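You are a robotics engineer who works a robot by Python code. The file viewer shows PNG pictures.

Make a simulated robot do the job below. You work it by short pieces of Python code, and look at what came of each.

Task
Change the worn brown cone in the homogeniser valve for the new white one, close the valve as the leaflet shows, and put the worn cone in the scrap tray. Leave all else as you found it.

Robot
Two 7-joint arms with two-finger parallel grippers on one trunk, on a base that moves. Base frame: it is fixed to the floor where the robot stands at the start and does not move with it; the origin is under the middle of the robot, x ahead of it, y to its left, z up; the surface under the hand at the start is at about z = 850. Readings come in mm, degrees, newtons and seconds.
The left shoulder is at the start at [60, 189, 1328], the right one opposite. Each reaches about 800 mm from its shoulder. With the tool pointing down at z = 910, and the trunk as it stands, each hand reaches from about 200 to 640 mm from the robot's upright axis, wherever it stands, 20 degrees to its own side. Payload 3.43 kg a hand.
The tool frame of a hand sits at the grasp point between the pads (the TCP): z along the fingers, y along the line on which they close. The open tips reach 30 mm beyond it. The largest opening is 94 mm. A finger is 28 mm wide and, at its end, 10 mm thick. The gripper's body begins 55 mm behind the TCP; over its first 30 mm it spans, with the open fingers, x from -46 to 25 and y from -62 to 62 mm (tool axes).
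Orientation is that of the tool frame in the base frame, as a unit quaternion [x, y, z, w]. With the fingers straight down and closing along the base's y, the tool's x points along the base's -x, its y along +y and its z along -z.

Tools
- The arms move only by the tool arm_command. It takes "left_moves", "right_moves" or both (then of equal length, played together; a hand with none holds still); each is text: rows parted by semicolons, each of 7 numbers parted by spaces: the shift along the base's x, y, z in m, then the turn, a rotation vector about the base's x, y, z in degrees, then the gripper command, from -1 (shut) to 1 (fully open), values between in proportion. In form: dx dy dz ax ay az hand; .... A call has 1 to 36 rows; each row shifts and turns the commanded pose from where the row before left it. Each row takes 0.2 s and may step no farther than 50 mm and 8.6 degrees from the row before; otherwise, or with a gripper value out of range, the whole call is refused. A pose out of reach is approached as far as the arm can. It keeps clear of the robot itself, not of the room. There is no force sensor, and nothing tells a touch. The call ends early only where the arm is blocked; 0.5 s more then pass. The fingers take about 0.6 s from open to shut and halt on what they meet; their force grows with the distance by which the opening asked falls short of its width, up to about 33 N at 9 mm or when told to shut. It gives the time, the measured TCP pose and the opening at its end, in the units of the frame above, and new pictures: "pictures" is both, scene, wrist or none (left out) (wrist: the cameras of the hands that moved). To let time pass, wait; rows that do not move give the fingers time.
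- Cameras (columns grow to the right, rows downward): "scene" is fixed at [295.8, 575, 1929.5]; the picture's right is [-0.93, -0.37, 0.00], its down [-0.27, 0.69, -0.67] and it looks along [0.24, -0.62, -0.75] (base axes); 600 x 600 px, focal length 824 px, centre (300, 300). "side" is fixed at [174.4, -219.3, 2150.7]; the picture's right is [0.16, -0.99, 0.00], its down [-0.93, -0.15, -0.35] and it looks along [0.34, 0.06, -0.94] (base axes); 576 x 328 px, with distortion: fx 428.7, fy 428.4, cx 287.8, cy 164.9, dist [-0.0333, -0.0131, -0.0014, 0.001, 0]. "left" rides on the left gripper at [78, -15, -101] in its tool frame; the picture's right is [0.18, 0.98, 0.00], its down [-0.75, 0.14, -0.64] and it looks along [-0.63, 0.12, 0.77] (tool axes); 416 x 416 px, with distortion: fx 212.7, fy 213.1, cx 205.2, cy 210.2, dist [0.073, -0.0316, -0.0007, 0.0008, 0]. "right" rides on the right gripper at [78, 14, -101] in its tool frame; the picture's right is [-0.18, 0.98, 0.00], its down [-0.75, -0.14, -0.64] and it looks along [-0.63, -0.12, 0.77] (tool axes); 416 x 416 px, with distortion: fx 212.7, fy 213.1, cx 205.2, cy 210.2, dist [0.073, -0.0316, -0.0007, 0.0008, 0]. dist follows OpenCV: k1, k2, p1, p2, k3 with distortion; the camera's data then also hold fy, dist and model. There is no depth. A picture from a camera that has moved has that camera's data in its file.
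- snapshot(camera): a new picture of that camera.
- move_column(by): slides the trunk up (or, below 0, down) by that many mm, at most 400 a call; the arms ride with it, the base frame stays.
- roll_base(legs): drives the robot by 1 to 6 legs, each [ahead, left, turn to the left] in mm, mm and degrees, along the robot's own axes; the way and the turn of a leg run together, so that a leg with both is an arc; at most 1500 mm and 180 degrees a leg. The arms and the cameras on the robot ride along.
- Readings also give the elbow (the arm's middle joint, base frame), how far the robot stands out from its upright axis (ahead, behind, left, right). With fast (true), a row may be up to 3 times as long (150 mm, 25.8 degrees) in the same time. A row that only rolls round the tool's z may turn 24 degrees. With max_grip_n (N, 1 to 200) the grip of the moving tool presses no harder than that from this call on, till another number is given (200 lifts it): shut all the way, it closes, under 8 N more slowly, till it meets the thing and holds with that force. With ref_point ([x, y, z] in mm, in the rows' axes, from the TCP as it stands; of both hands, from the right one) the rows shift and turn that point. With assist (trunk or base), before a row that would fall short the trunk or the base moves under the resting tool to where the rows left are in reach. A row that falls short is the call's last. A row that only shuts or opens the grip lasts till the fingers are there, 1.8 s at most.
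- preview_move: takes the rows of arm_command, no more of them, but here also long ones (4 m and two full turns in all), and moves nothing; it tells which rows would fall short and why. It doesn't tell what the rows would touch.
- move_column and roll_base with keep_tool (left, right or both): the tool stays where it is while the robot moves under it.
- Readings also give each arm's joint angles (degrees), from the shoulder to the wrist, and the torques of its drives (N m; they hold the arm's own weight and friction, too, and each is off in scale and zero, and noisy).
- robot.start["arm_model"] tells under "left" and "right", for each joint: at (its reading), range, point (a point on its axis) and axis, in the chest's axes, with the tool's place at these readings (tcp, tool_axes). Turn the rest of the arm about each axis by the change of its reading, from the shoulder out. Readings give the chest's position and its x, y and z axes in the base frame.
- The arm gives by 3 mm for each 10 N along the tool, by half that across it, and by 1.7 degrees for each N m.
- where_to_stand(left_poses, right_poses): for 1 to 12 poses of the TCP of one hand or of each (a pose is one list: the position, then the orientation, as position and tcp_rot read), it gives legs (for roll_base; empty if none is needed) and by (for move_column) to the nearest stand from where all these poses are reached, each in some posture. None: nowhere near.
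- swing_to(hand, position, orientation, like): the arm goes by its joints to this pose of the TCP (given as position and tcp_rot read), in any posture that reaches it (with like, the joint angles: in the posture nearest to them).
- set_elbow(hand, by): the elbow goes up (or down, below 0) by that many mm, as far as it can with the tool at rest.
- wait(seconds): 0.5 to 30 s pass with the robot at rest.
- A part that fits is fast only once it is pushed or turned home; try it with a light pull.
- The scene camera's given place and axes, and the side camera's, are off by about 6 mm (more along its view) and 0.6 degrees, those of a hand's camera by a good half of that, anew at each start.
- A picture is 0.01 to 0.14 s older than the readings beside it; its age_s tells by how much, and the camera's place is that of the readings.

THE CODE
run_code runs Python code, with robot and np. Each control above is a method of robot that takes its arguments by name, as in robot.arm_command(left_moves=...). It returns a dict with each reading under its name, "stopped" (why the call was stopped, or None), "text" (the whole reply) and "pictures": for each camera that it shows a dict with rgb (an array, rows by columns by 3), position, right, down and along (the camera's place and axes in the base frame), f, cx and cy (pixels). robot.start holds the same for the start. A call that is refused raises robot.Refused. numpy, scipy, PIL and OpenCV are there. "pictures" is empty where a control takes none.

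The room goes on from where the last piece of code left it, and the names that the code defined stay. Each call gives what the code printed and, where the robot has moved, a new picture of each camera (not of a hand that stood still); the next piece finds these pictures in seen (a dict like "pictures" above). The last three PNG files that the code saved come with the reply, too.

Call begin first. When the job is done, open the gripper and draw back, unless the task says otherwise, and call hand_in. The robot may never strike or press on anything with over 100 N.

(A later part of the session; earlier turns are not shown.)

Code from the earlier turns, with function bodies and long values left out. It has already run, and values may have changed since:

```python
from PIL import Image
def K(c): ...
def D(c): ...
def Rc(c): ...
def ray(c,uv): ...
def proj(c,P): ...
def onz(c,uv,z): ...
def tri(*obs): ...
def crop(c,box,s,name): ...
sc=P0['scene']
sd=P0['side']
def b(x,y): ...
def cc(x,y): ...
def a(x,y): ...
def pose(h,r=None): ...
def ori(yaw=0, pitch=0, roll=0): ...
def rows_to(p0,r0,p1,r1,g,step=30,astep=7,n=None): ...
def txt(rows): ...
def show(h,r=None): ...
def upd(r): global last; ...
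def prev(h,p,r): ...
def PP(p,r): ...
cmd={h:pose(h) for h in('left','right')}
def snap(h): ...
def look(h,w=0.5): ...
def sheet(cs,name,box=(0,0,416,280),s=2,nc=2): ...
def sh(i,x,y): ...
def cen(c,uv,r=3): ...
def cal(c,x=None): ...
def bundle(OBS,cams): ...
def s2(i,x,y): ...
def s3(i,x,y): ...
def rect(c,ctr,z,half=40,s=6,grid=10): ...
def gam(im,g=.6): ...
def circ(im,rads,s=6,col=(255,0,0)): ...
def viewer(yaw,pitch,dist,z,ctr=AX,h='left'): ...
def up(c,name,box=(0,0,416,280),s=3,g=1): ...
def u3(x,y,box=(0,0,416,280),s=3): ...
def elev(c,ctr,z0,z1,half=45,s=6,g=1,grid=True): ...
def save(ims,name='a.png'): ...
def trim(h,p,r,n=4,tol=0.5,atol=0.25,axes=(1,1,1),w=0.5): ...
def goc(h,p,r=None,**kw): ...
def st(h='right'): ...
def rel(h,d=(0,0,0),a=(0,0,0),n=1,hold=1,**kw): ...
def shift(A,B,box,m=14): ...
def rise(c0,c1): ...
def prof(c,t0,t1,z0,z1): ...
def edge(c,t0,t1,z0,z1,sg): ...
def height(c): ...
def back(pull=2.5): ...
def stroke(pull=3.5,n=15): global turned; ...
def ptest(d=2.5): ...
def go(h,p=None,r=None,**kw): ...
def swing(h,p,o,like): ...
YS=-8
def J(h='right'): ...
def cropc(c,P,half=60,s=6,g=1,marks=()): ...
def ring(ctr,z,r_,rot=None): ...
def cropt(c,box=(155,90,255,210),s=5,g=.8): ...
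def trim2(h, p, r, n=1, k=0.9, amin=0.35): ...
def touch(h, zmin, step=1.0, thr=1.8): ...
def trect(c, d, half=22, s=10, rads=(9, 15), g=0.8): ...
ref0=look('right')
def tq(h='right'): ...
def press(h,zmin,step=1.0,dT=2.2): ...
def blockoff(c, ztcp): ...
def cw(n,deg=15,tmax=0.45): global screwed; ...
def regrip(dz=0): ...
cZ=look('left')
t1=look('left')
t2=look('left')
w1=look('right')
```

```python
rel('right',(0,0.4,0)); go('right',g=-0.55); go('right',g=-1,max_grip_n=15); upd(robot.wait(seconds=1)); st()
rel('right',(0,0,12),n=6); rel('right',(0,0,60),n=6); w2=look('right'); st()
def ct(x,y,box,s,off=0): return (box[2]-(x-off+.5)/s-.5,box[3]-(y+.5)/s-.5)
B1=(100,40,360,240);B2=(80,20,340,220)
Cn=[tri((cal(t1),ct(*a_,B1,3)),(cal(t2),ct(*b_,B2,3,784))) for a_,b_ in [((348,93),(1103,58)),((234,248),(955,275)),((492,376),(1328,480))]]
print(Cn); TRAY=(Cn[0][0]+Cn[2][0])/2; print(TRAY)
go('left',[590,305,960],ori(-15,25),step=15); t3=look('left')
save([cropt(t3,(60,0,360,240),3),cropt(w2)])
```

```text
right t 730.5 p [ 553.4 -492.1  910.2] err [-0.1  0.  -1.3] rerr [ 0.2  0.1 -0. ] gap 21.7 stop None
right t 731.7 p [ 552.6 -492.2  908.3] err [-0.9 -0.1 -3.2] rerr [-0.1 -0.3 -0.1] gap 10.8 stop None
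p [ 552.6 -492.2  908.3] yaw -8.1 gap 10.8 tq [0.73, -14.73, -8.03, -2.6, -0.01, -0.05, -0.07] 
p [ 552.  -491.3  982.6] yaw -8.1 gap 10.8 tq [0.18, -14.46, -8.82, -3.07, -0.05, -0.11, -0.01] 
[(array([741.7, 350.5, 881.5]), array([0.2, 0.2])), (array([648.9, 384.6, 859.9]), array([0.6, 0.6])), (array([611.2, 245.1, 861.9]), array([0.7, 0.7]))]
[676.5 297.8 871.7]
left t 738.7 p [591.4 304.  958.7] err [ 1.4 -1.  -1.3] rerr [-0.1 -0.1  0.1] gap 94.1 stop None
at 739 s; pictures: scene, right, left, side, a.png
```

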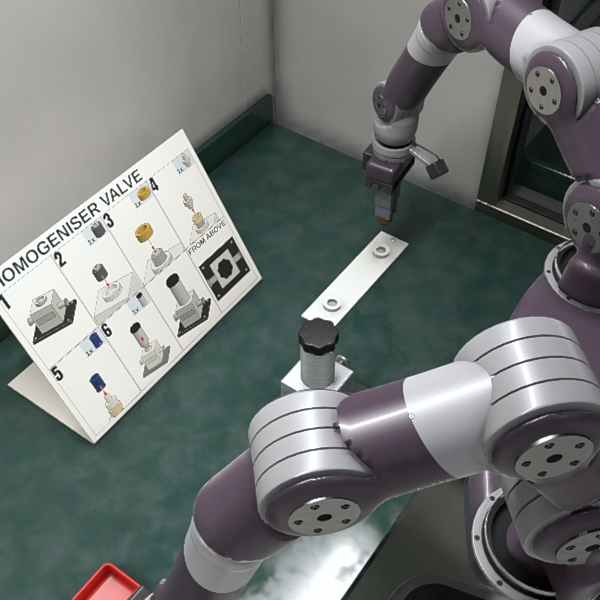

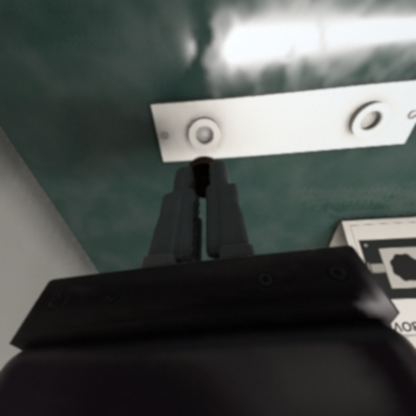

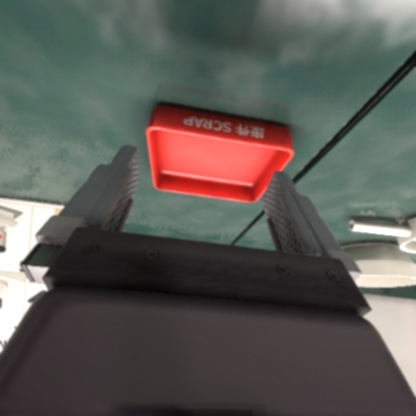

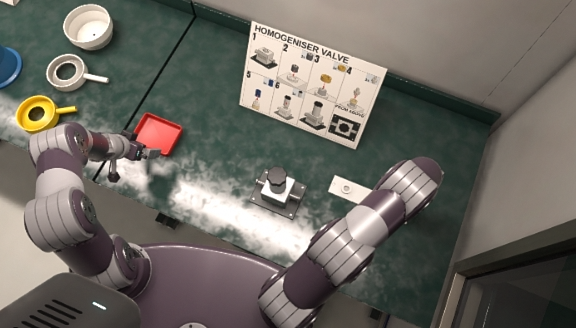

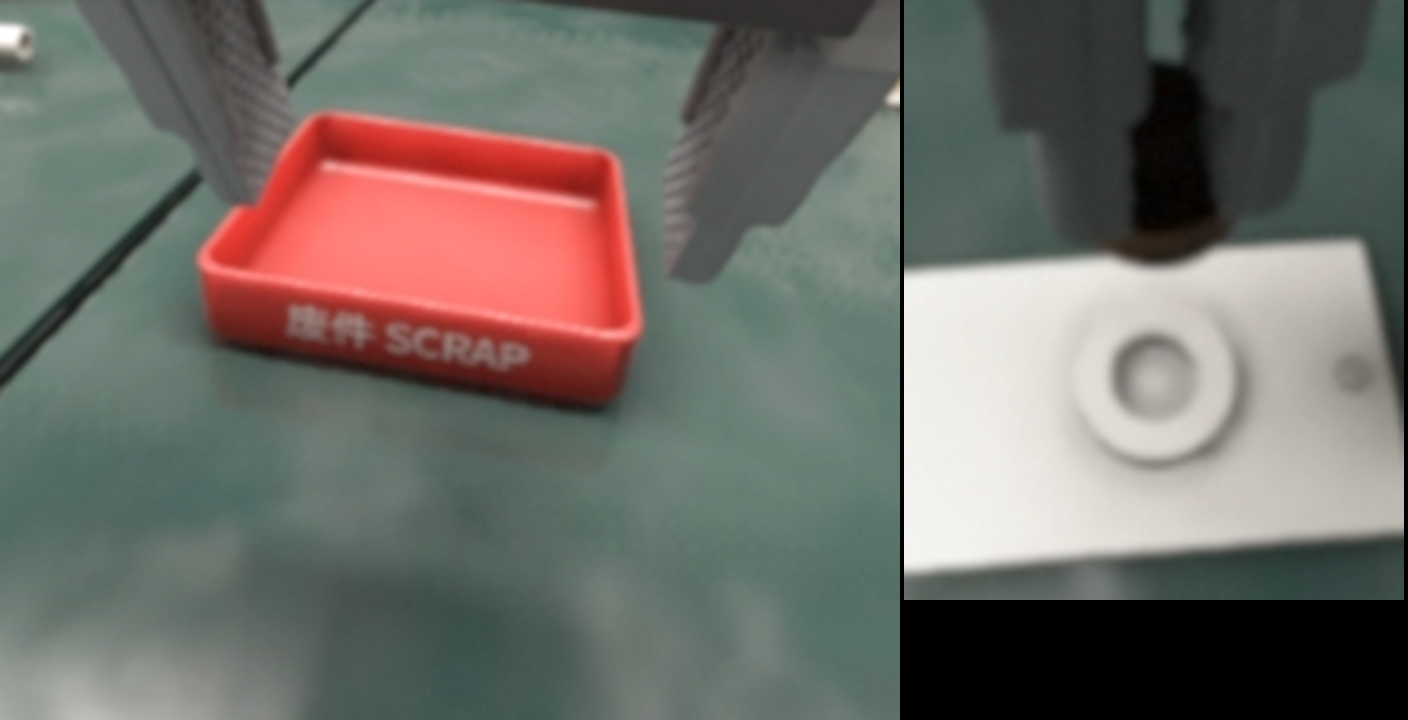

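```python
go('left',[560,260,1080],ori(0),step=20); go('left',[540,220,1150],step=20)
go('right',[560,-400,1100],step=20); go('right',[560,-260,1160],step=20); J(); J('left')
r=upd(robot.roll_base(legs=[[30,340,0]])); print(r['text'])
cmd={h:pose(h) for h in('left','right')}
prev('right',[672,297,1100],ori(0)); prev('right',[672,297,910],ori(0))
```

```text
left t 741.2 p [ 560.6  258.5 1078.3] err [ 0.6 -1.5 -1.7] rerr [ 0.  -0.1  0. ] gap 94.1 stop None
left t 743.3 p [ 538.6  217.9 1148.5] err [-1.4 -2.1 -1.5] rerr [0. 0. 0.] gap 94.1 stop None
right t 745.4 p [ 561.8 -399.7 1097.5] err [ 1.8  0.3 -2.5] rerr [ 0.3 -0.1 -0. ] gap 10.8 stop None
right t 748.0 p [ 557.8 -258.1 1160.1] err [-2.2  1.9  0.1] rerr [ 0.2 -0.2 -0. ] gap 10.8 stop None
[6.4, 9.1, 27.2, 103.9, 0.4, 39.6, 1.1] [358.1, -237.9, 1553.8] [153.6, -30.2, 1288.8] [ 557.8 -258.1 1160.1]
[10.8, 29.1, -10.8, 130.1, 0.0, 31.6, -10.7] [367.1, 185.9, 1568.4] [153.6, -30.2, 1288.8] [ 540.   220.1 1149. ]
t: 750.8
left_position: [570.3, 569.3, 1149.0]
left_tcp_rot: [-0.002, 1.0, -0.001, -0.001]
left_finger_gap: 94.1
left_joint angles: [10.8, 29.1, -10.8, 130.1, 0.0, 31.6, -10.7]
left_joint torques: [-0.97, -9.54, -6.88, -3.23, 0.17, 0.12, -0.02]
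left_elbow: [400.2, 535.9, 1569.5]
right_position: [590.4, 90.0, 1160.6]
right_tcp_rot: [0.068, 0.998, 0.002, 0.001]
right_finger_gap: 10.8
right_joint angles: [6.4, 9.2, 27.2, 103.8, 0.4, 39.6, 1.1]
right_joint torques: [0.56, -9.63, -7.99, -3.91, -0.09, -0.1, -0.02]
right_elbow: [386.6, 111.5, 1552.7]
trunk travel left (down, up): [-860.0, 130.0]
robot x, y, heading: [178.2, 312.6, -0.1]
stands out: [455.0, 261.0, 314.0, 277.0]
chest position: [185.2, 318.0, 1289.6]
chest axes: [[1.0, -0.0001, -0.0016], [0.0001, 1.0, -0.0008], [0.0016, 0.0008, 1.0]]
every row is in reach
every row is in reach
at 751 s; pictures: scene, right, left, side
```

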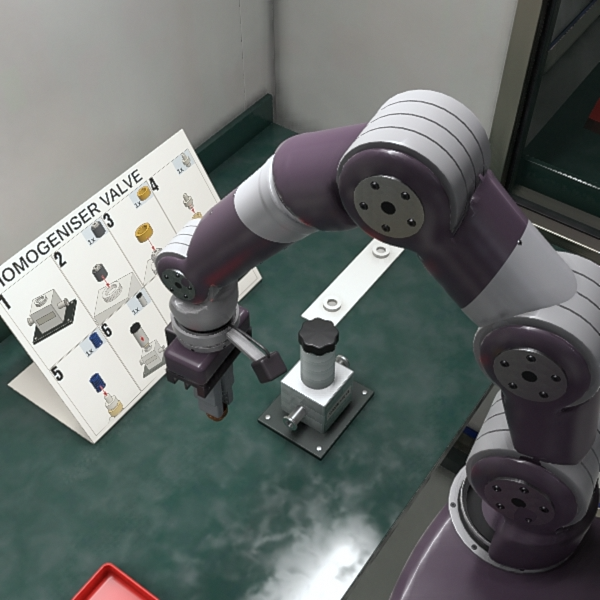

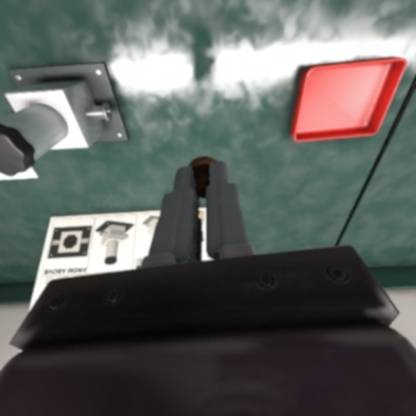

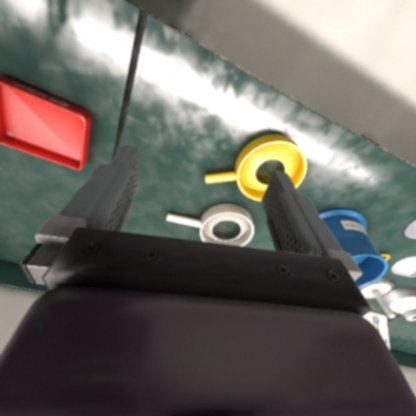

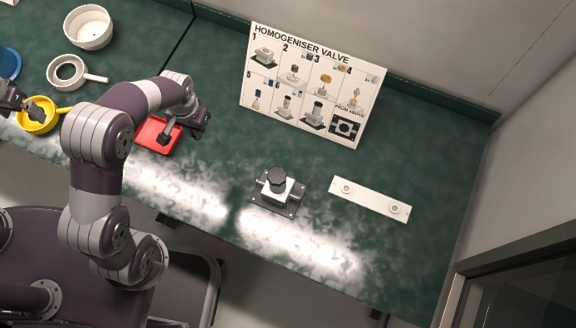

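```python
go('right',[672,297,1080],ori(-14),step=20); go('right',[672,297,970],step=12); trim2('right',[672,297,970],ori(-14)); J()
w3=look('right')
save([trect(w3,970-882,90,4,rads=(12.5,)),cropt(w3,(80,40,330,260),3)])
```

```text
right t 753.7 p [ 672.4  295.9 1079.4] err [ 0.4 -1.1 -0.6] rerr [-0.2  0.1 -0.1] gap 10.8 stop None
right t 756.1 p [673.2 295.3 970.2] err [ 1.2 -1.7  0.2] rerr [-0.1 -0.1 -0. ] gap 10.8 stop None
right t 757.1 p [670.7 297.  970.9] err [-1.3  0.   0.9] rerr [-0.1 -0.2 -0. ] gap 10.8 stop None
[-21.6, 50.9, 26.6, 70.7, -0.3, 31.5, 35.9] [509.1, 234.9, 1391.0] [184.1, 317.3, 1287.5] [670.7 297.  970.9]
at 758 s; pictures: scene, right, side, a.png
```

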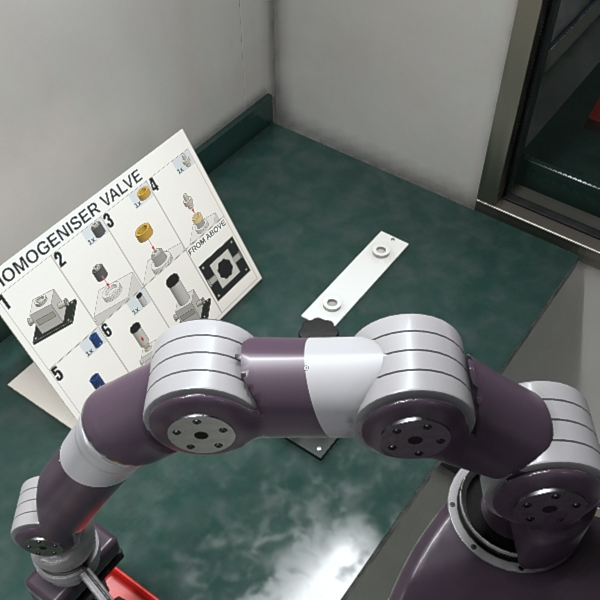

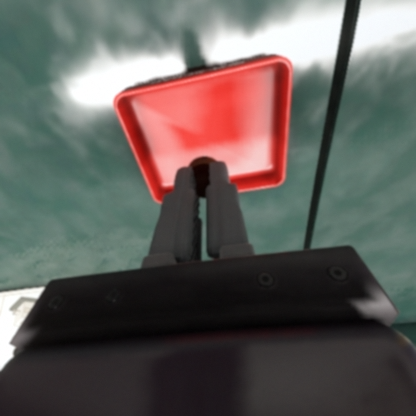

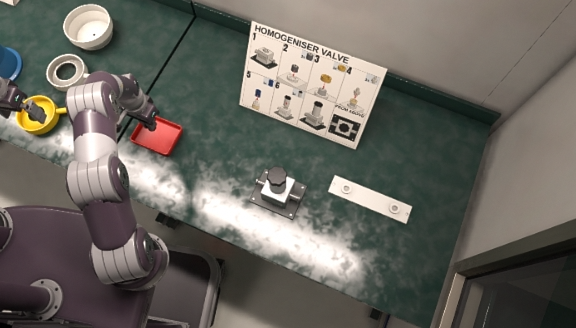

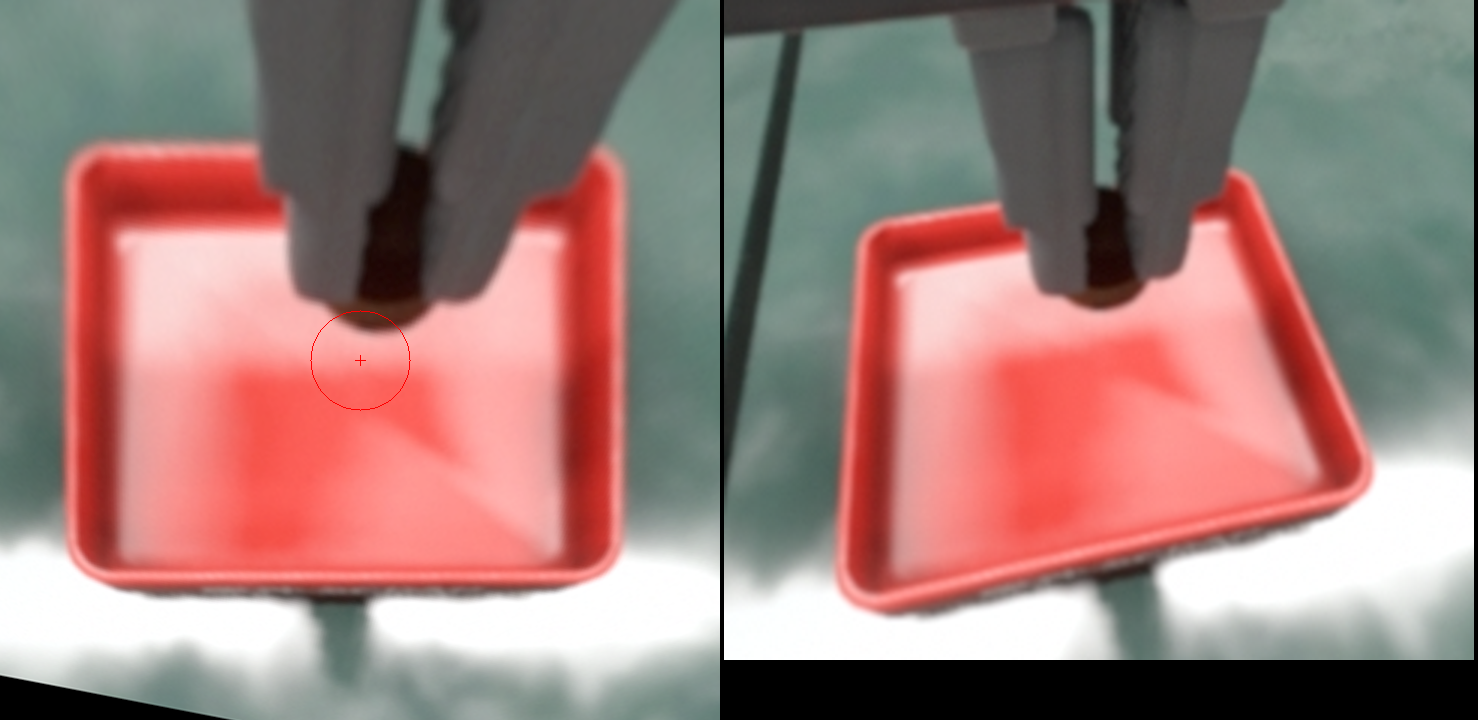

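```python
rel('right',(0,3,-50),n=12,hold=2); st()
print(press('right',904,dT=2.0))
rel('right',(0,0,0.7),hold=2)
go('right',g=-0.6); go('right',g=-0.1); upd(robot.wait(seconds=1)); w4=look('right')
rel('right',(0,0,70),n=10,hold=2); w5=look('right',1.0); st()
save([cropt(w4,(80,40,330,260),3),cropt(w5,(80,40,330,260),3)])
```

```text
p [670.2 300.2 919.5] yaw -14.0 gap 10.8 tq [0.12, -16.01, -8.69, -3.2, -0.04, -0.18, -0.05] 
cmd 919.0 dT 0.4 p [670.5 298.  917.5] yaw -14.0 gap 10.8 tq [-0.18, -15.81, -8.5, -3.09, -0.02, -0.14, -0.02] 
cmd 918.0 dT -0.2 p [671.7 300.1 915.6] yaw -14.0 gap 10.8 tq [0.04, -16.13, -8.57, -3.04, -0.04, -0.17, -0.02] 
cmd 917.0 dT 0.4 p [671.7 300.1 915.6] yaw -14.0 gap 10.8 tq [0.18, -15.78, -8.55, -3.39, -0.07, -0.07, -0.02] 
cmd 916.0 dT 0.4 p [671.3 300.2 914.7] yaw -14.0 gap 10.8 tq [0.26, -15.71, -8.54, -3.07, -0.07, -0.13, -0.08] 
cmd 915.0 dT 0.4 p [671.3 300.2 914.7] yaw -14.0 gap 10.8 tq [0.33, -15.81, -8.51, -3.15, -0.05, -0.09, -0.04] 
cmd 914.0 dT 0.2 p [671.  299.4 913.2] yaw -14.0 gap 10.8 tq [0.37, -15.7, -8.77, -3.04, -0.04, -0.17, -0.03] 
cmd 913.0 dT 0.9 p [670.9 301.2 913.3] yaw -14.0 gap 10.8 tq [-0.45, -15.04, -8.77, -3.48, -0.06, -0.02, -0.01] 
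cmd 912.0 dT 0.3 p [670.1 300.8 913.1] yaw -14.0 gap 10.8 tq [0.23, -15.87, -8.49, -2.98, -0.04, -0.11, -0.01] 
cmd 911.0 dT 0.4 p [669.  301.2 909.2] yaw -14.0 gap 10.8 tq [0.38, -15.89, -8.44, -3.07, -0.04, -0.18, -0.04] 
cmd 910.0 dT 0.4 p [669.9 301.7 909.2] yaw -14.0 gap 10.8 tq [-0.19, -15.33, -8.99, -3.47, -0.05, -0.02, 0.0] 
cmd 909.0 dT 2.6 p [670.3 301.6 909.1] yaw -14.0 gap 10.8 tq [0.87, -14.49, -7.6, -2.96, -0.07, -0.12, -0.11] 
True
right t 769.6 p [670.2 300.7 908.7] err [-1.8  0.7 -1. ] rerr [-0.1 -0.1 -0. ] gap 19.0 stop None
right t 770.2 p [670.4 301.2 910.3] err [-1.6  1.2  0.6] rerr [-0.1 -0.1 -0. ] gap 41.6 stop None
p [669.6 299.7 977.8] yaw -14.0 gap 41.6 tq [0.46, -15.11, -8.91, -3.43, -0.06, -0.1, -0.03]
at 775 s; pictures: scene, right, side, a.png
```

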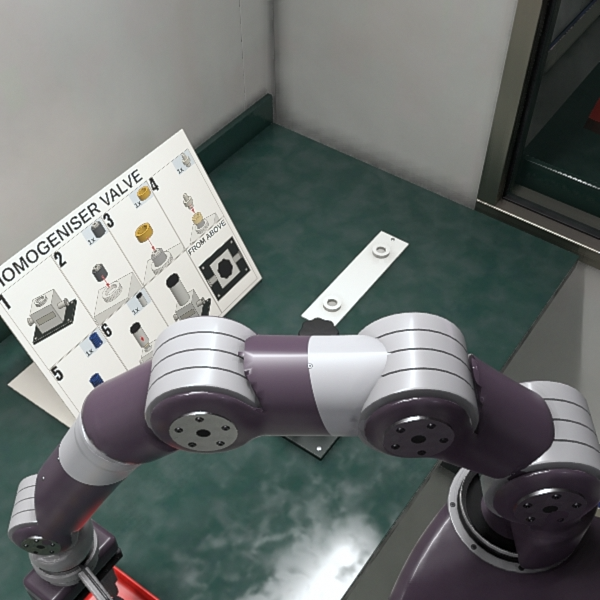

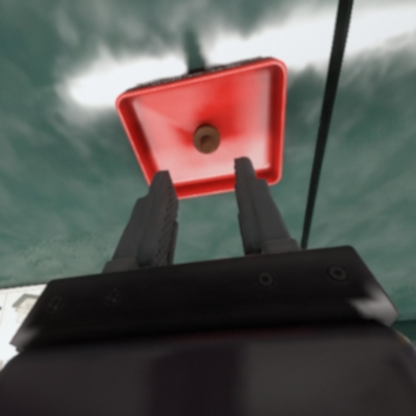

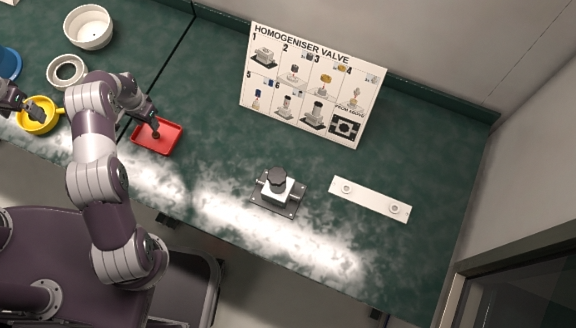

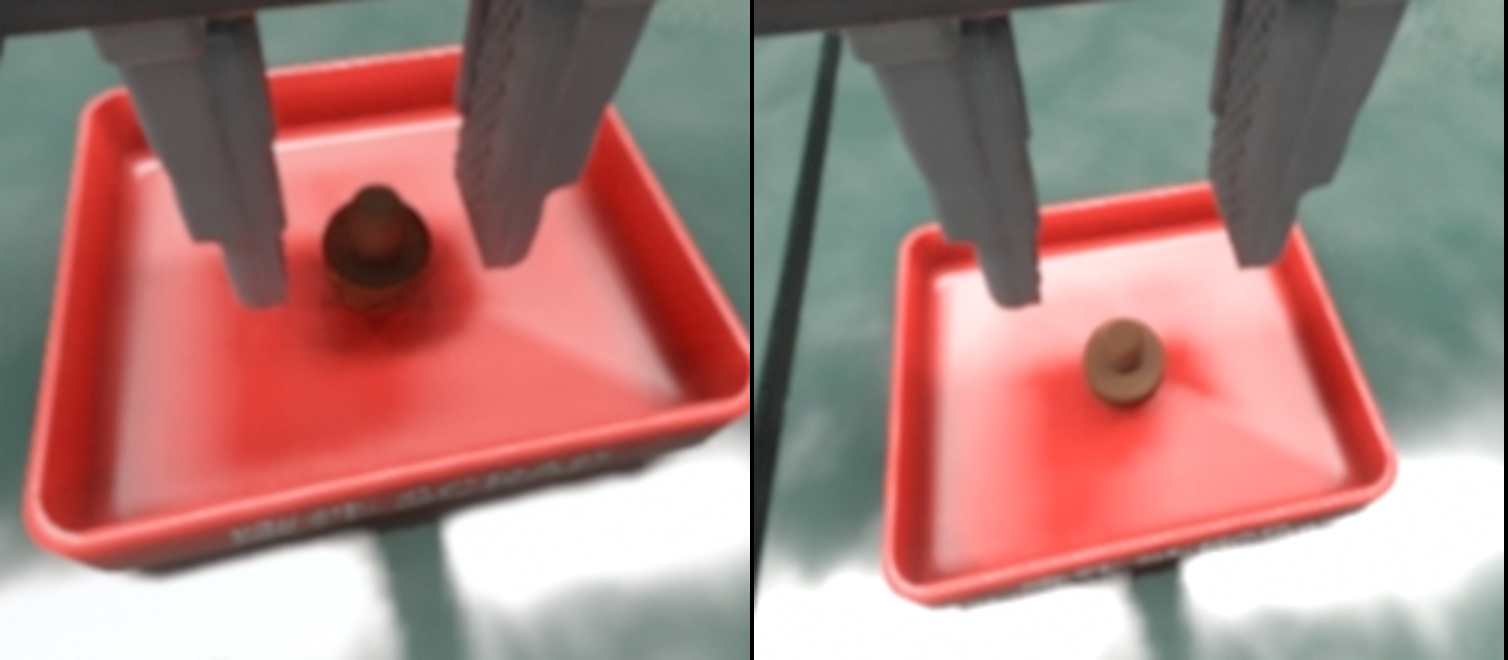

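```python
go('right',[640,230,1090],ori(0),step=20,g=1,max_grip_n=200); go('right',[570,80,1160],step=20)
r=upd(robot.roll_base(legs=[[-180,-120,0]])); print(r['stopped'],r['robot x, y, heading'])
upd(robot.wait(seconds=2))
e1=robot.snapshot(camera='side')['pictures']['side']; e2=robot.snapshot(camera='scene')['pictures']['scene']
Image.fromarray(np.vstack([sd['rgb'][:260],e1['rgb'][:260]])).resize((1440,1300),Image.BICUBIC).save('a.png')
Image.fromarray(np.hstack([sc['rgb'][210:480,230:430],e2['rgb'][210:480,230:430]])).resize((1600,1080),Image.BICUBIC).save('b.png')
```

```text
right t 777.1 p [ 637.8  230.2 1091.1] err [-2.2  0.2  1.1] rerr [-0.1 -0.2  0.1] gap 94.1 stop None
right t 779.5 p [ 568.6   77.  1161.6] err [-1.4 -3.   1.6] rerr [-0.1 -0.1  0. ] gap 94.1 stop None
None [1.5, 201.8, -0.0]
at 783 s; pictures: scene, right, left, side, a.png, b.png
```

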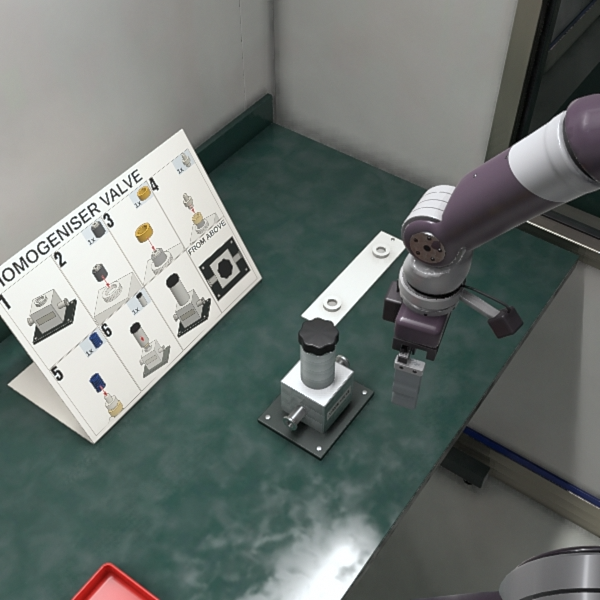

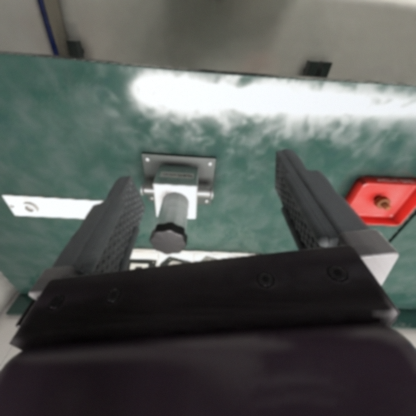

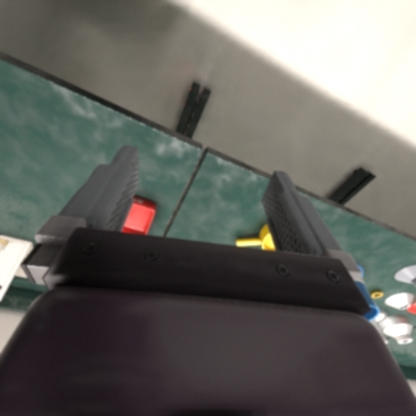

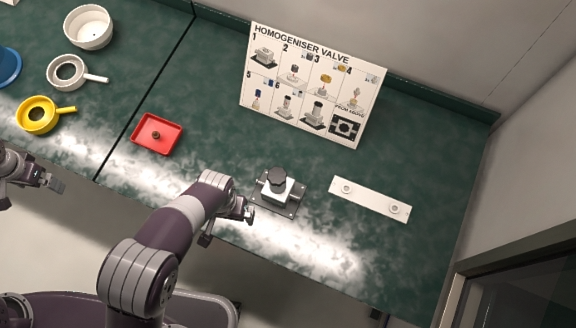

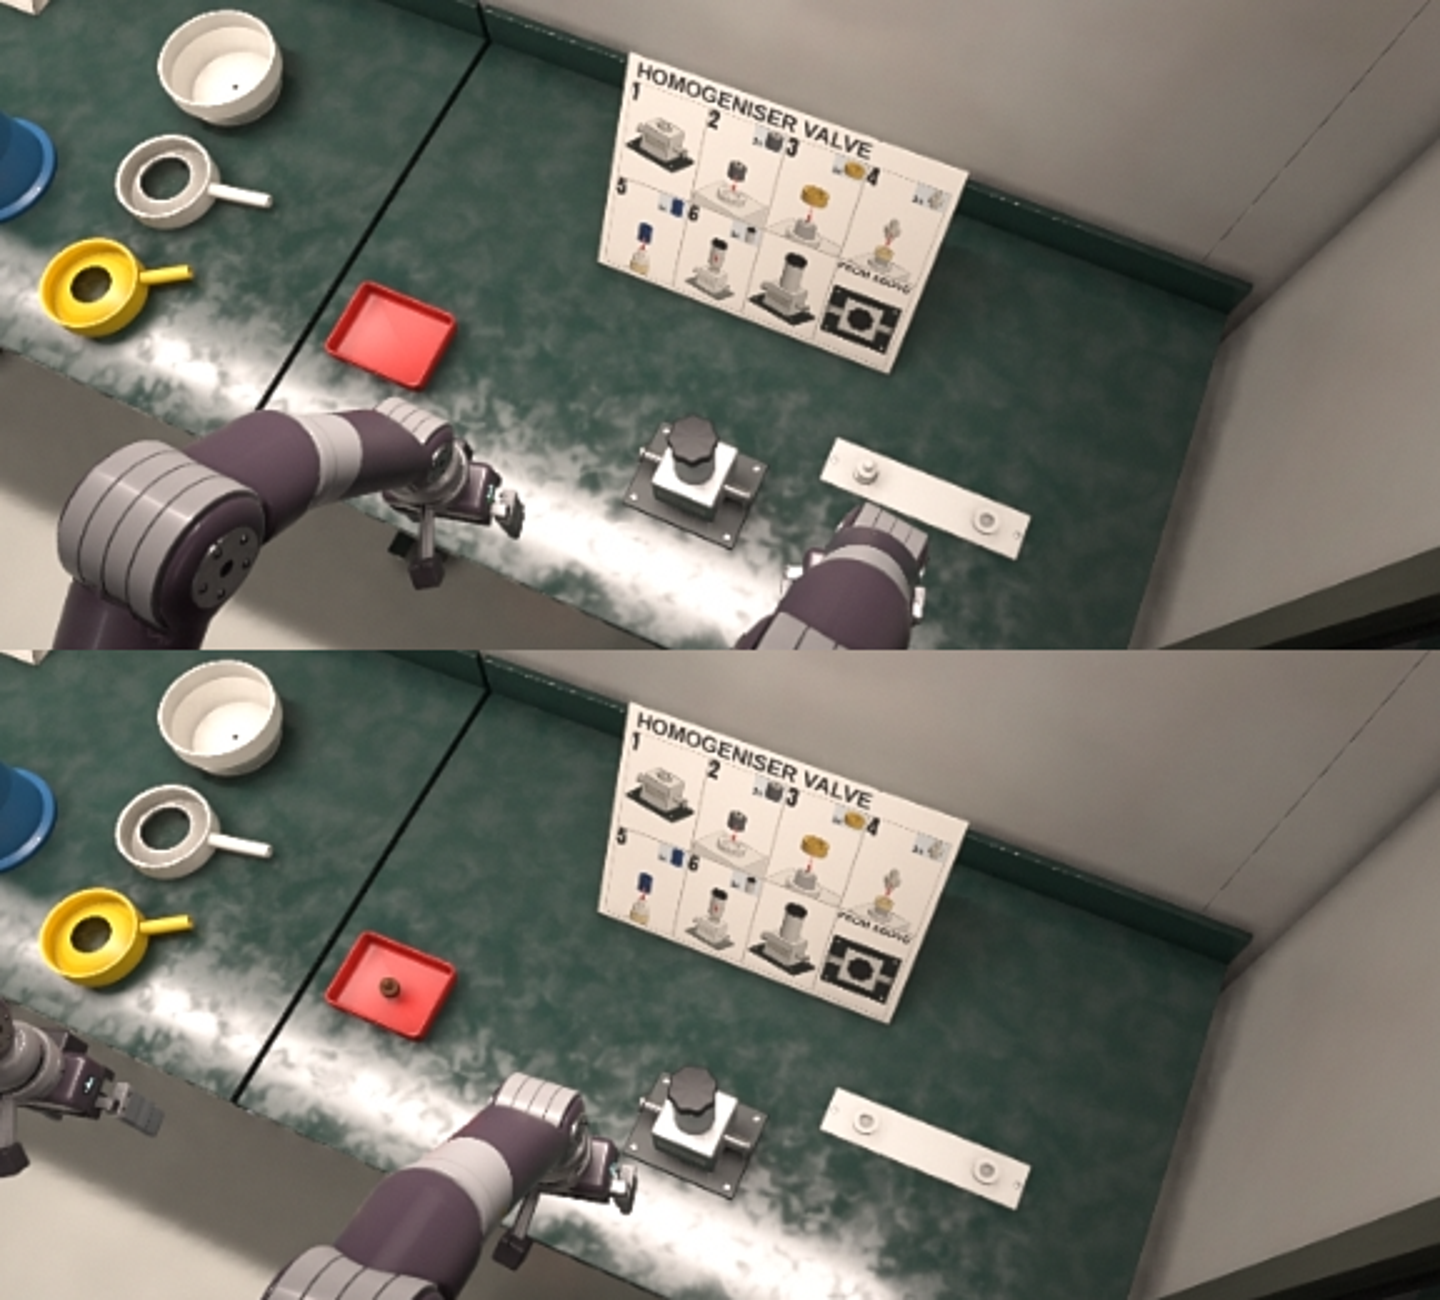

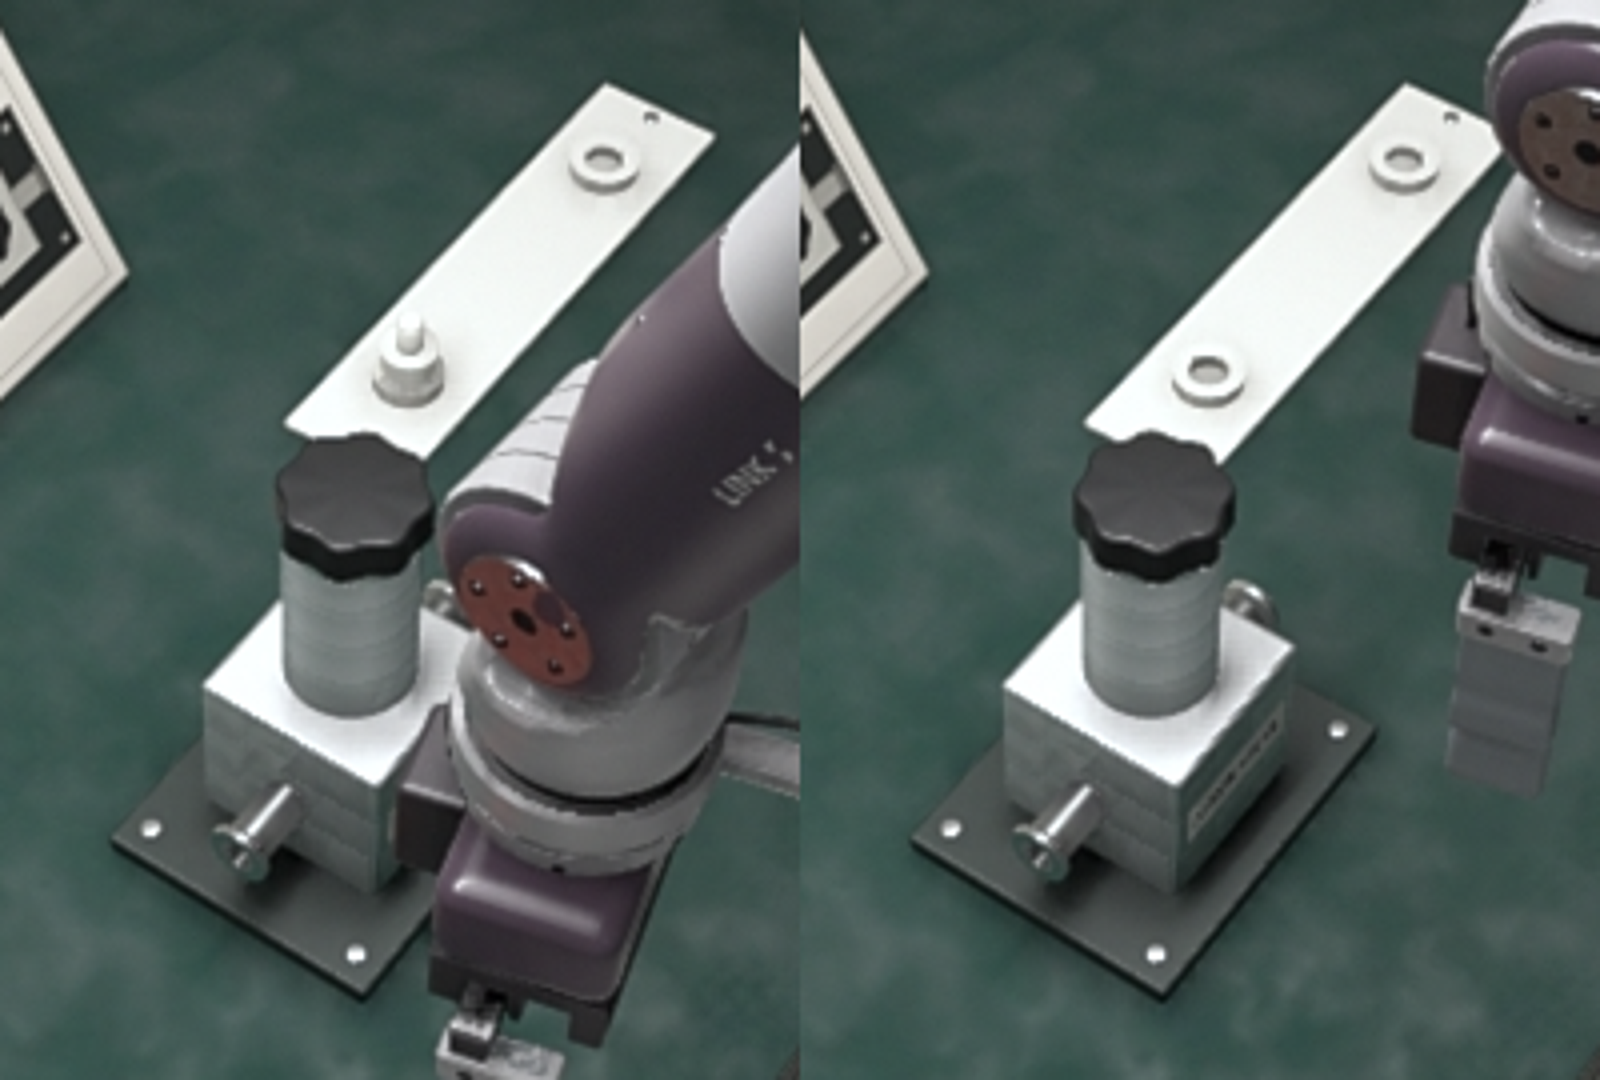

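Request:
hand_in()

```text
Handed in.
```

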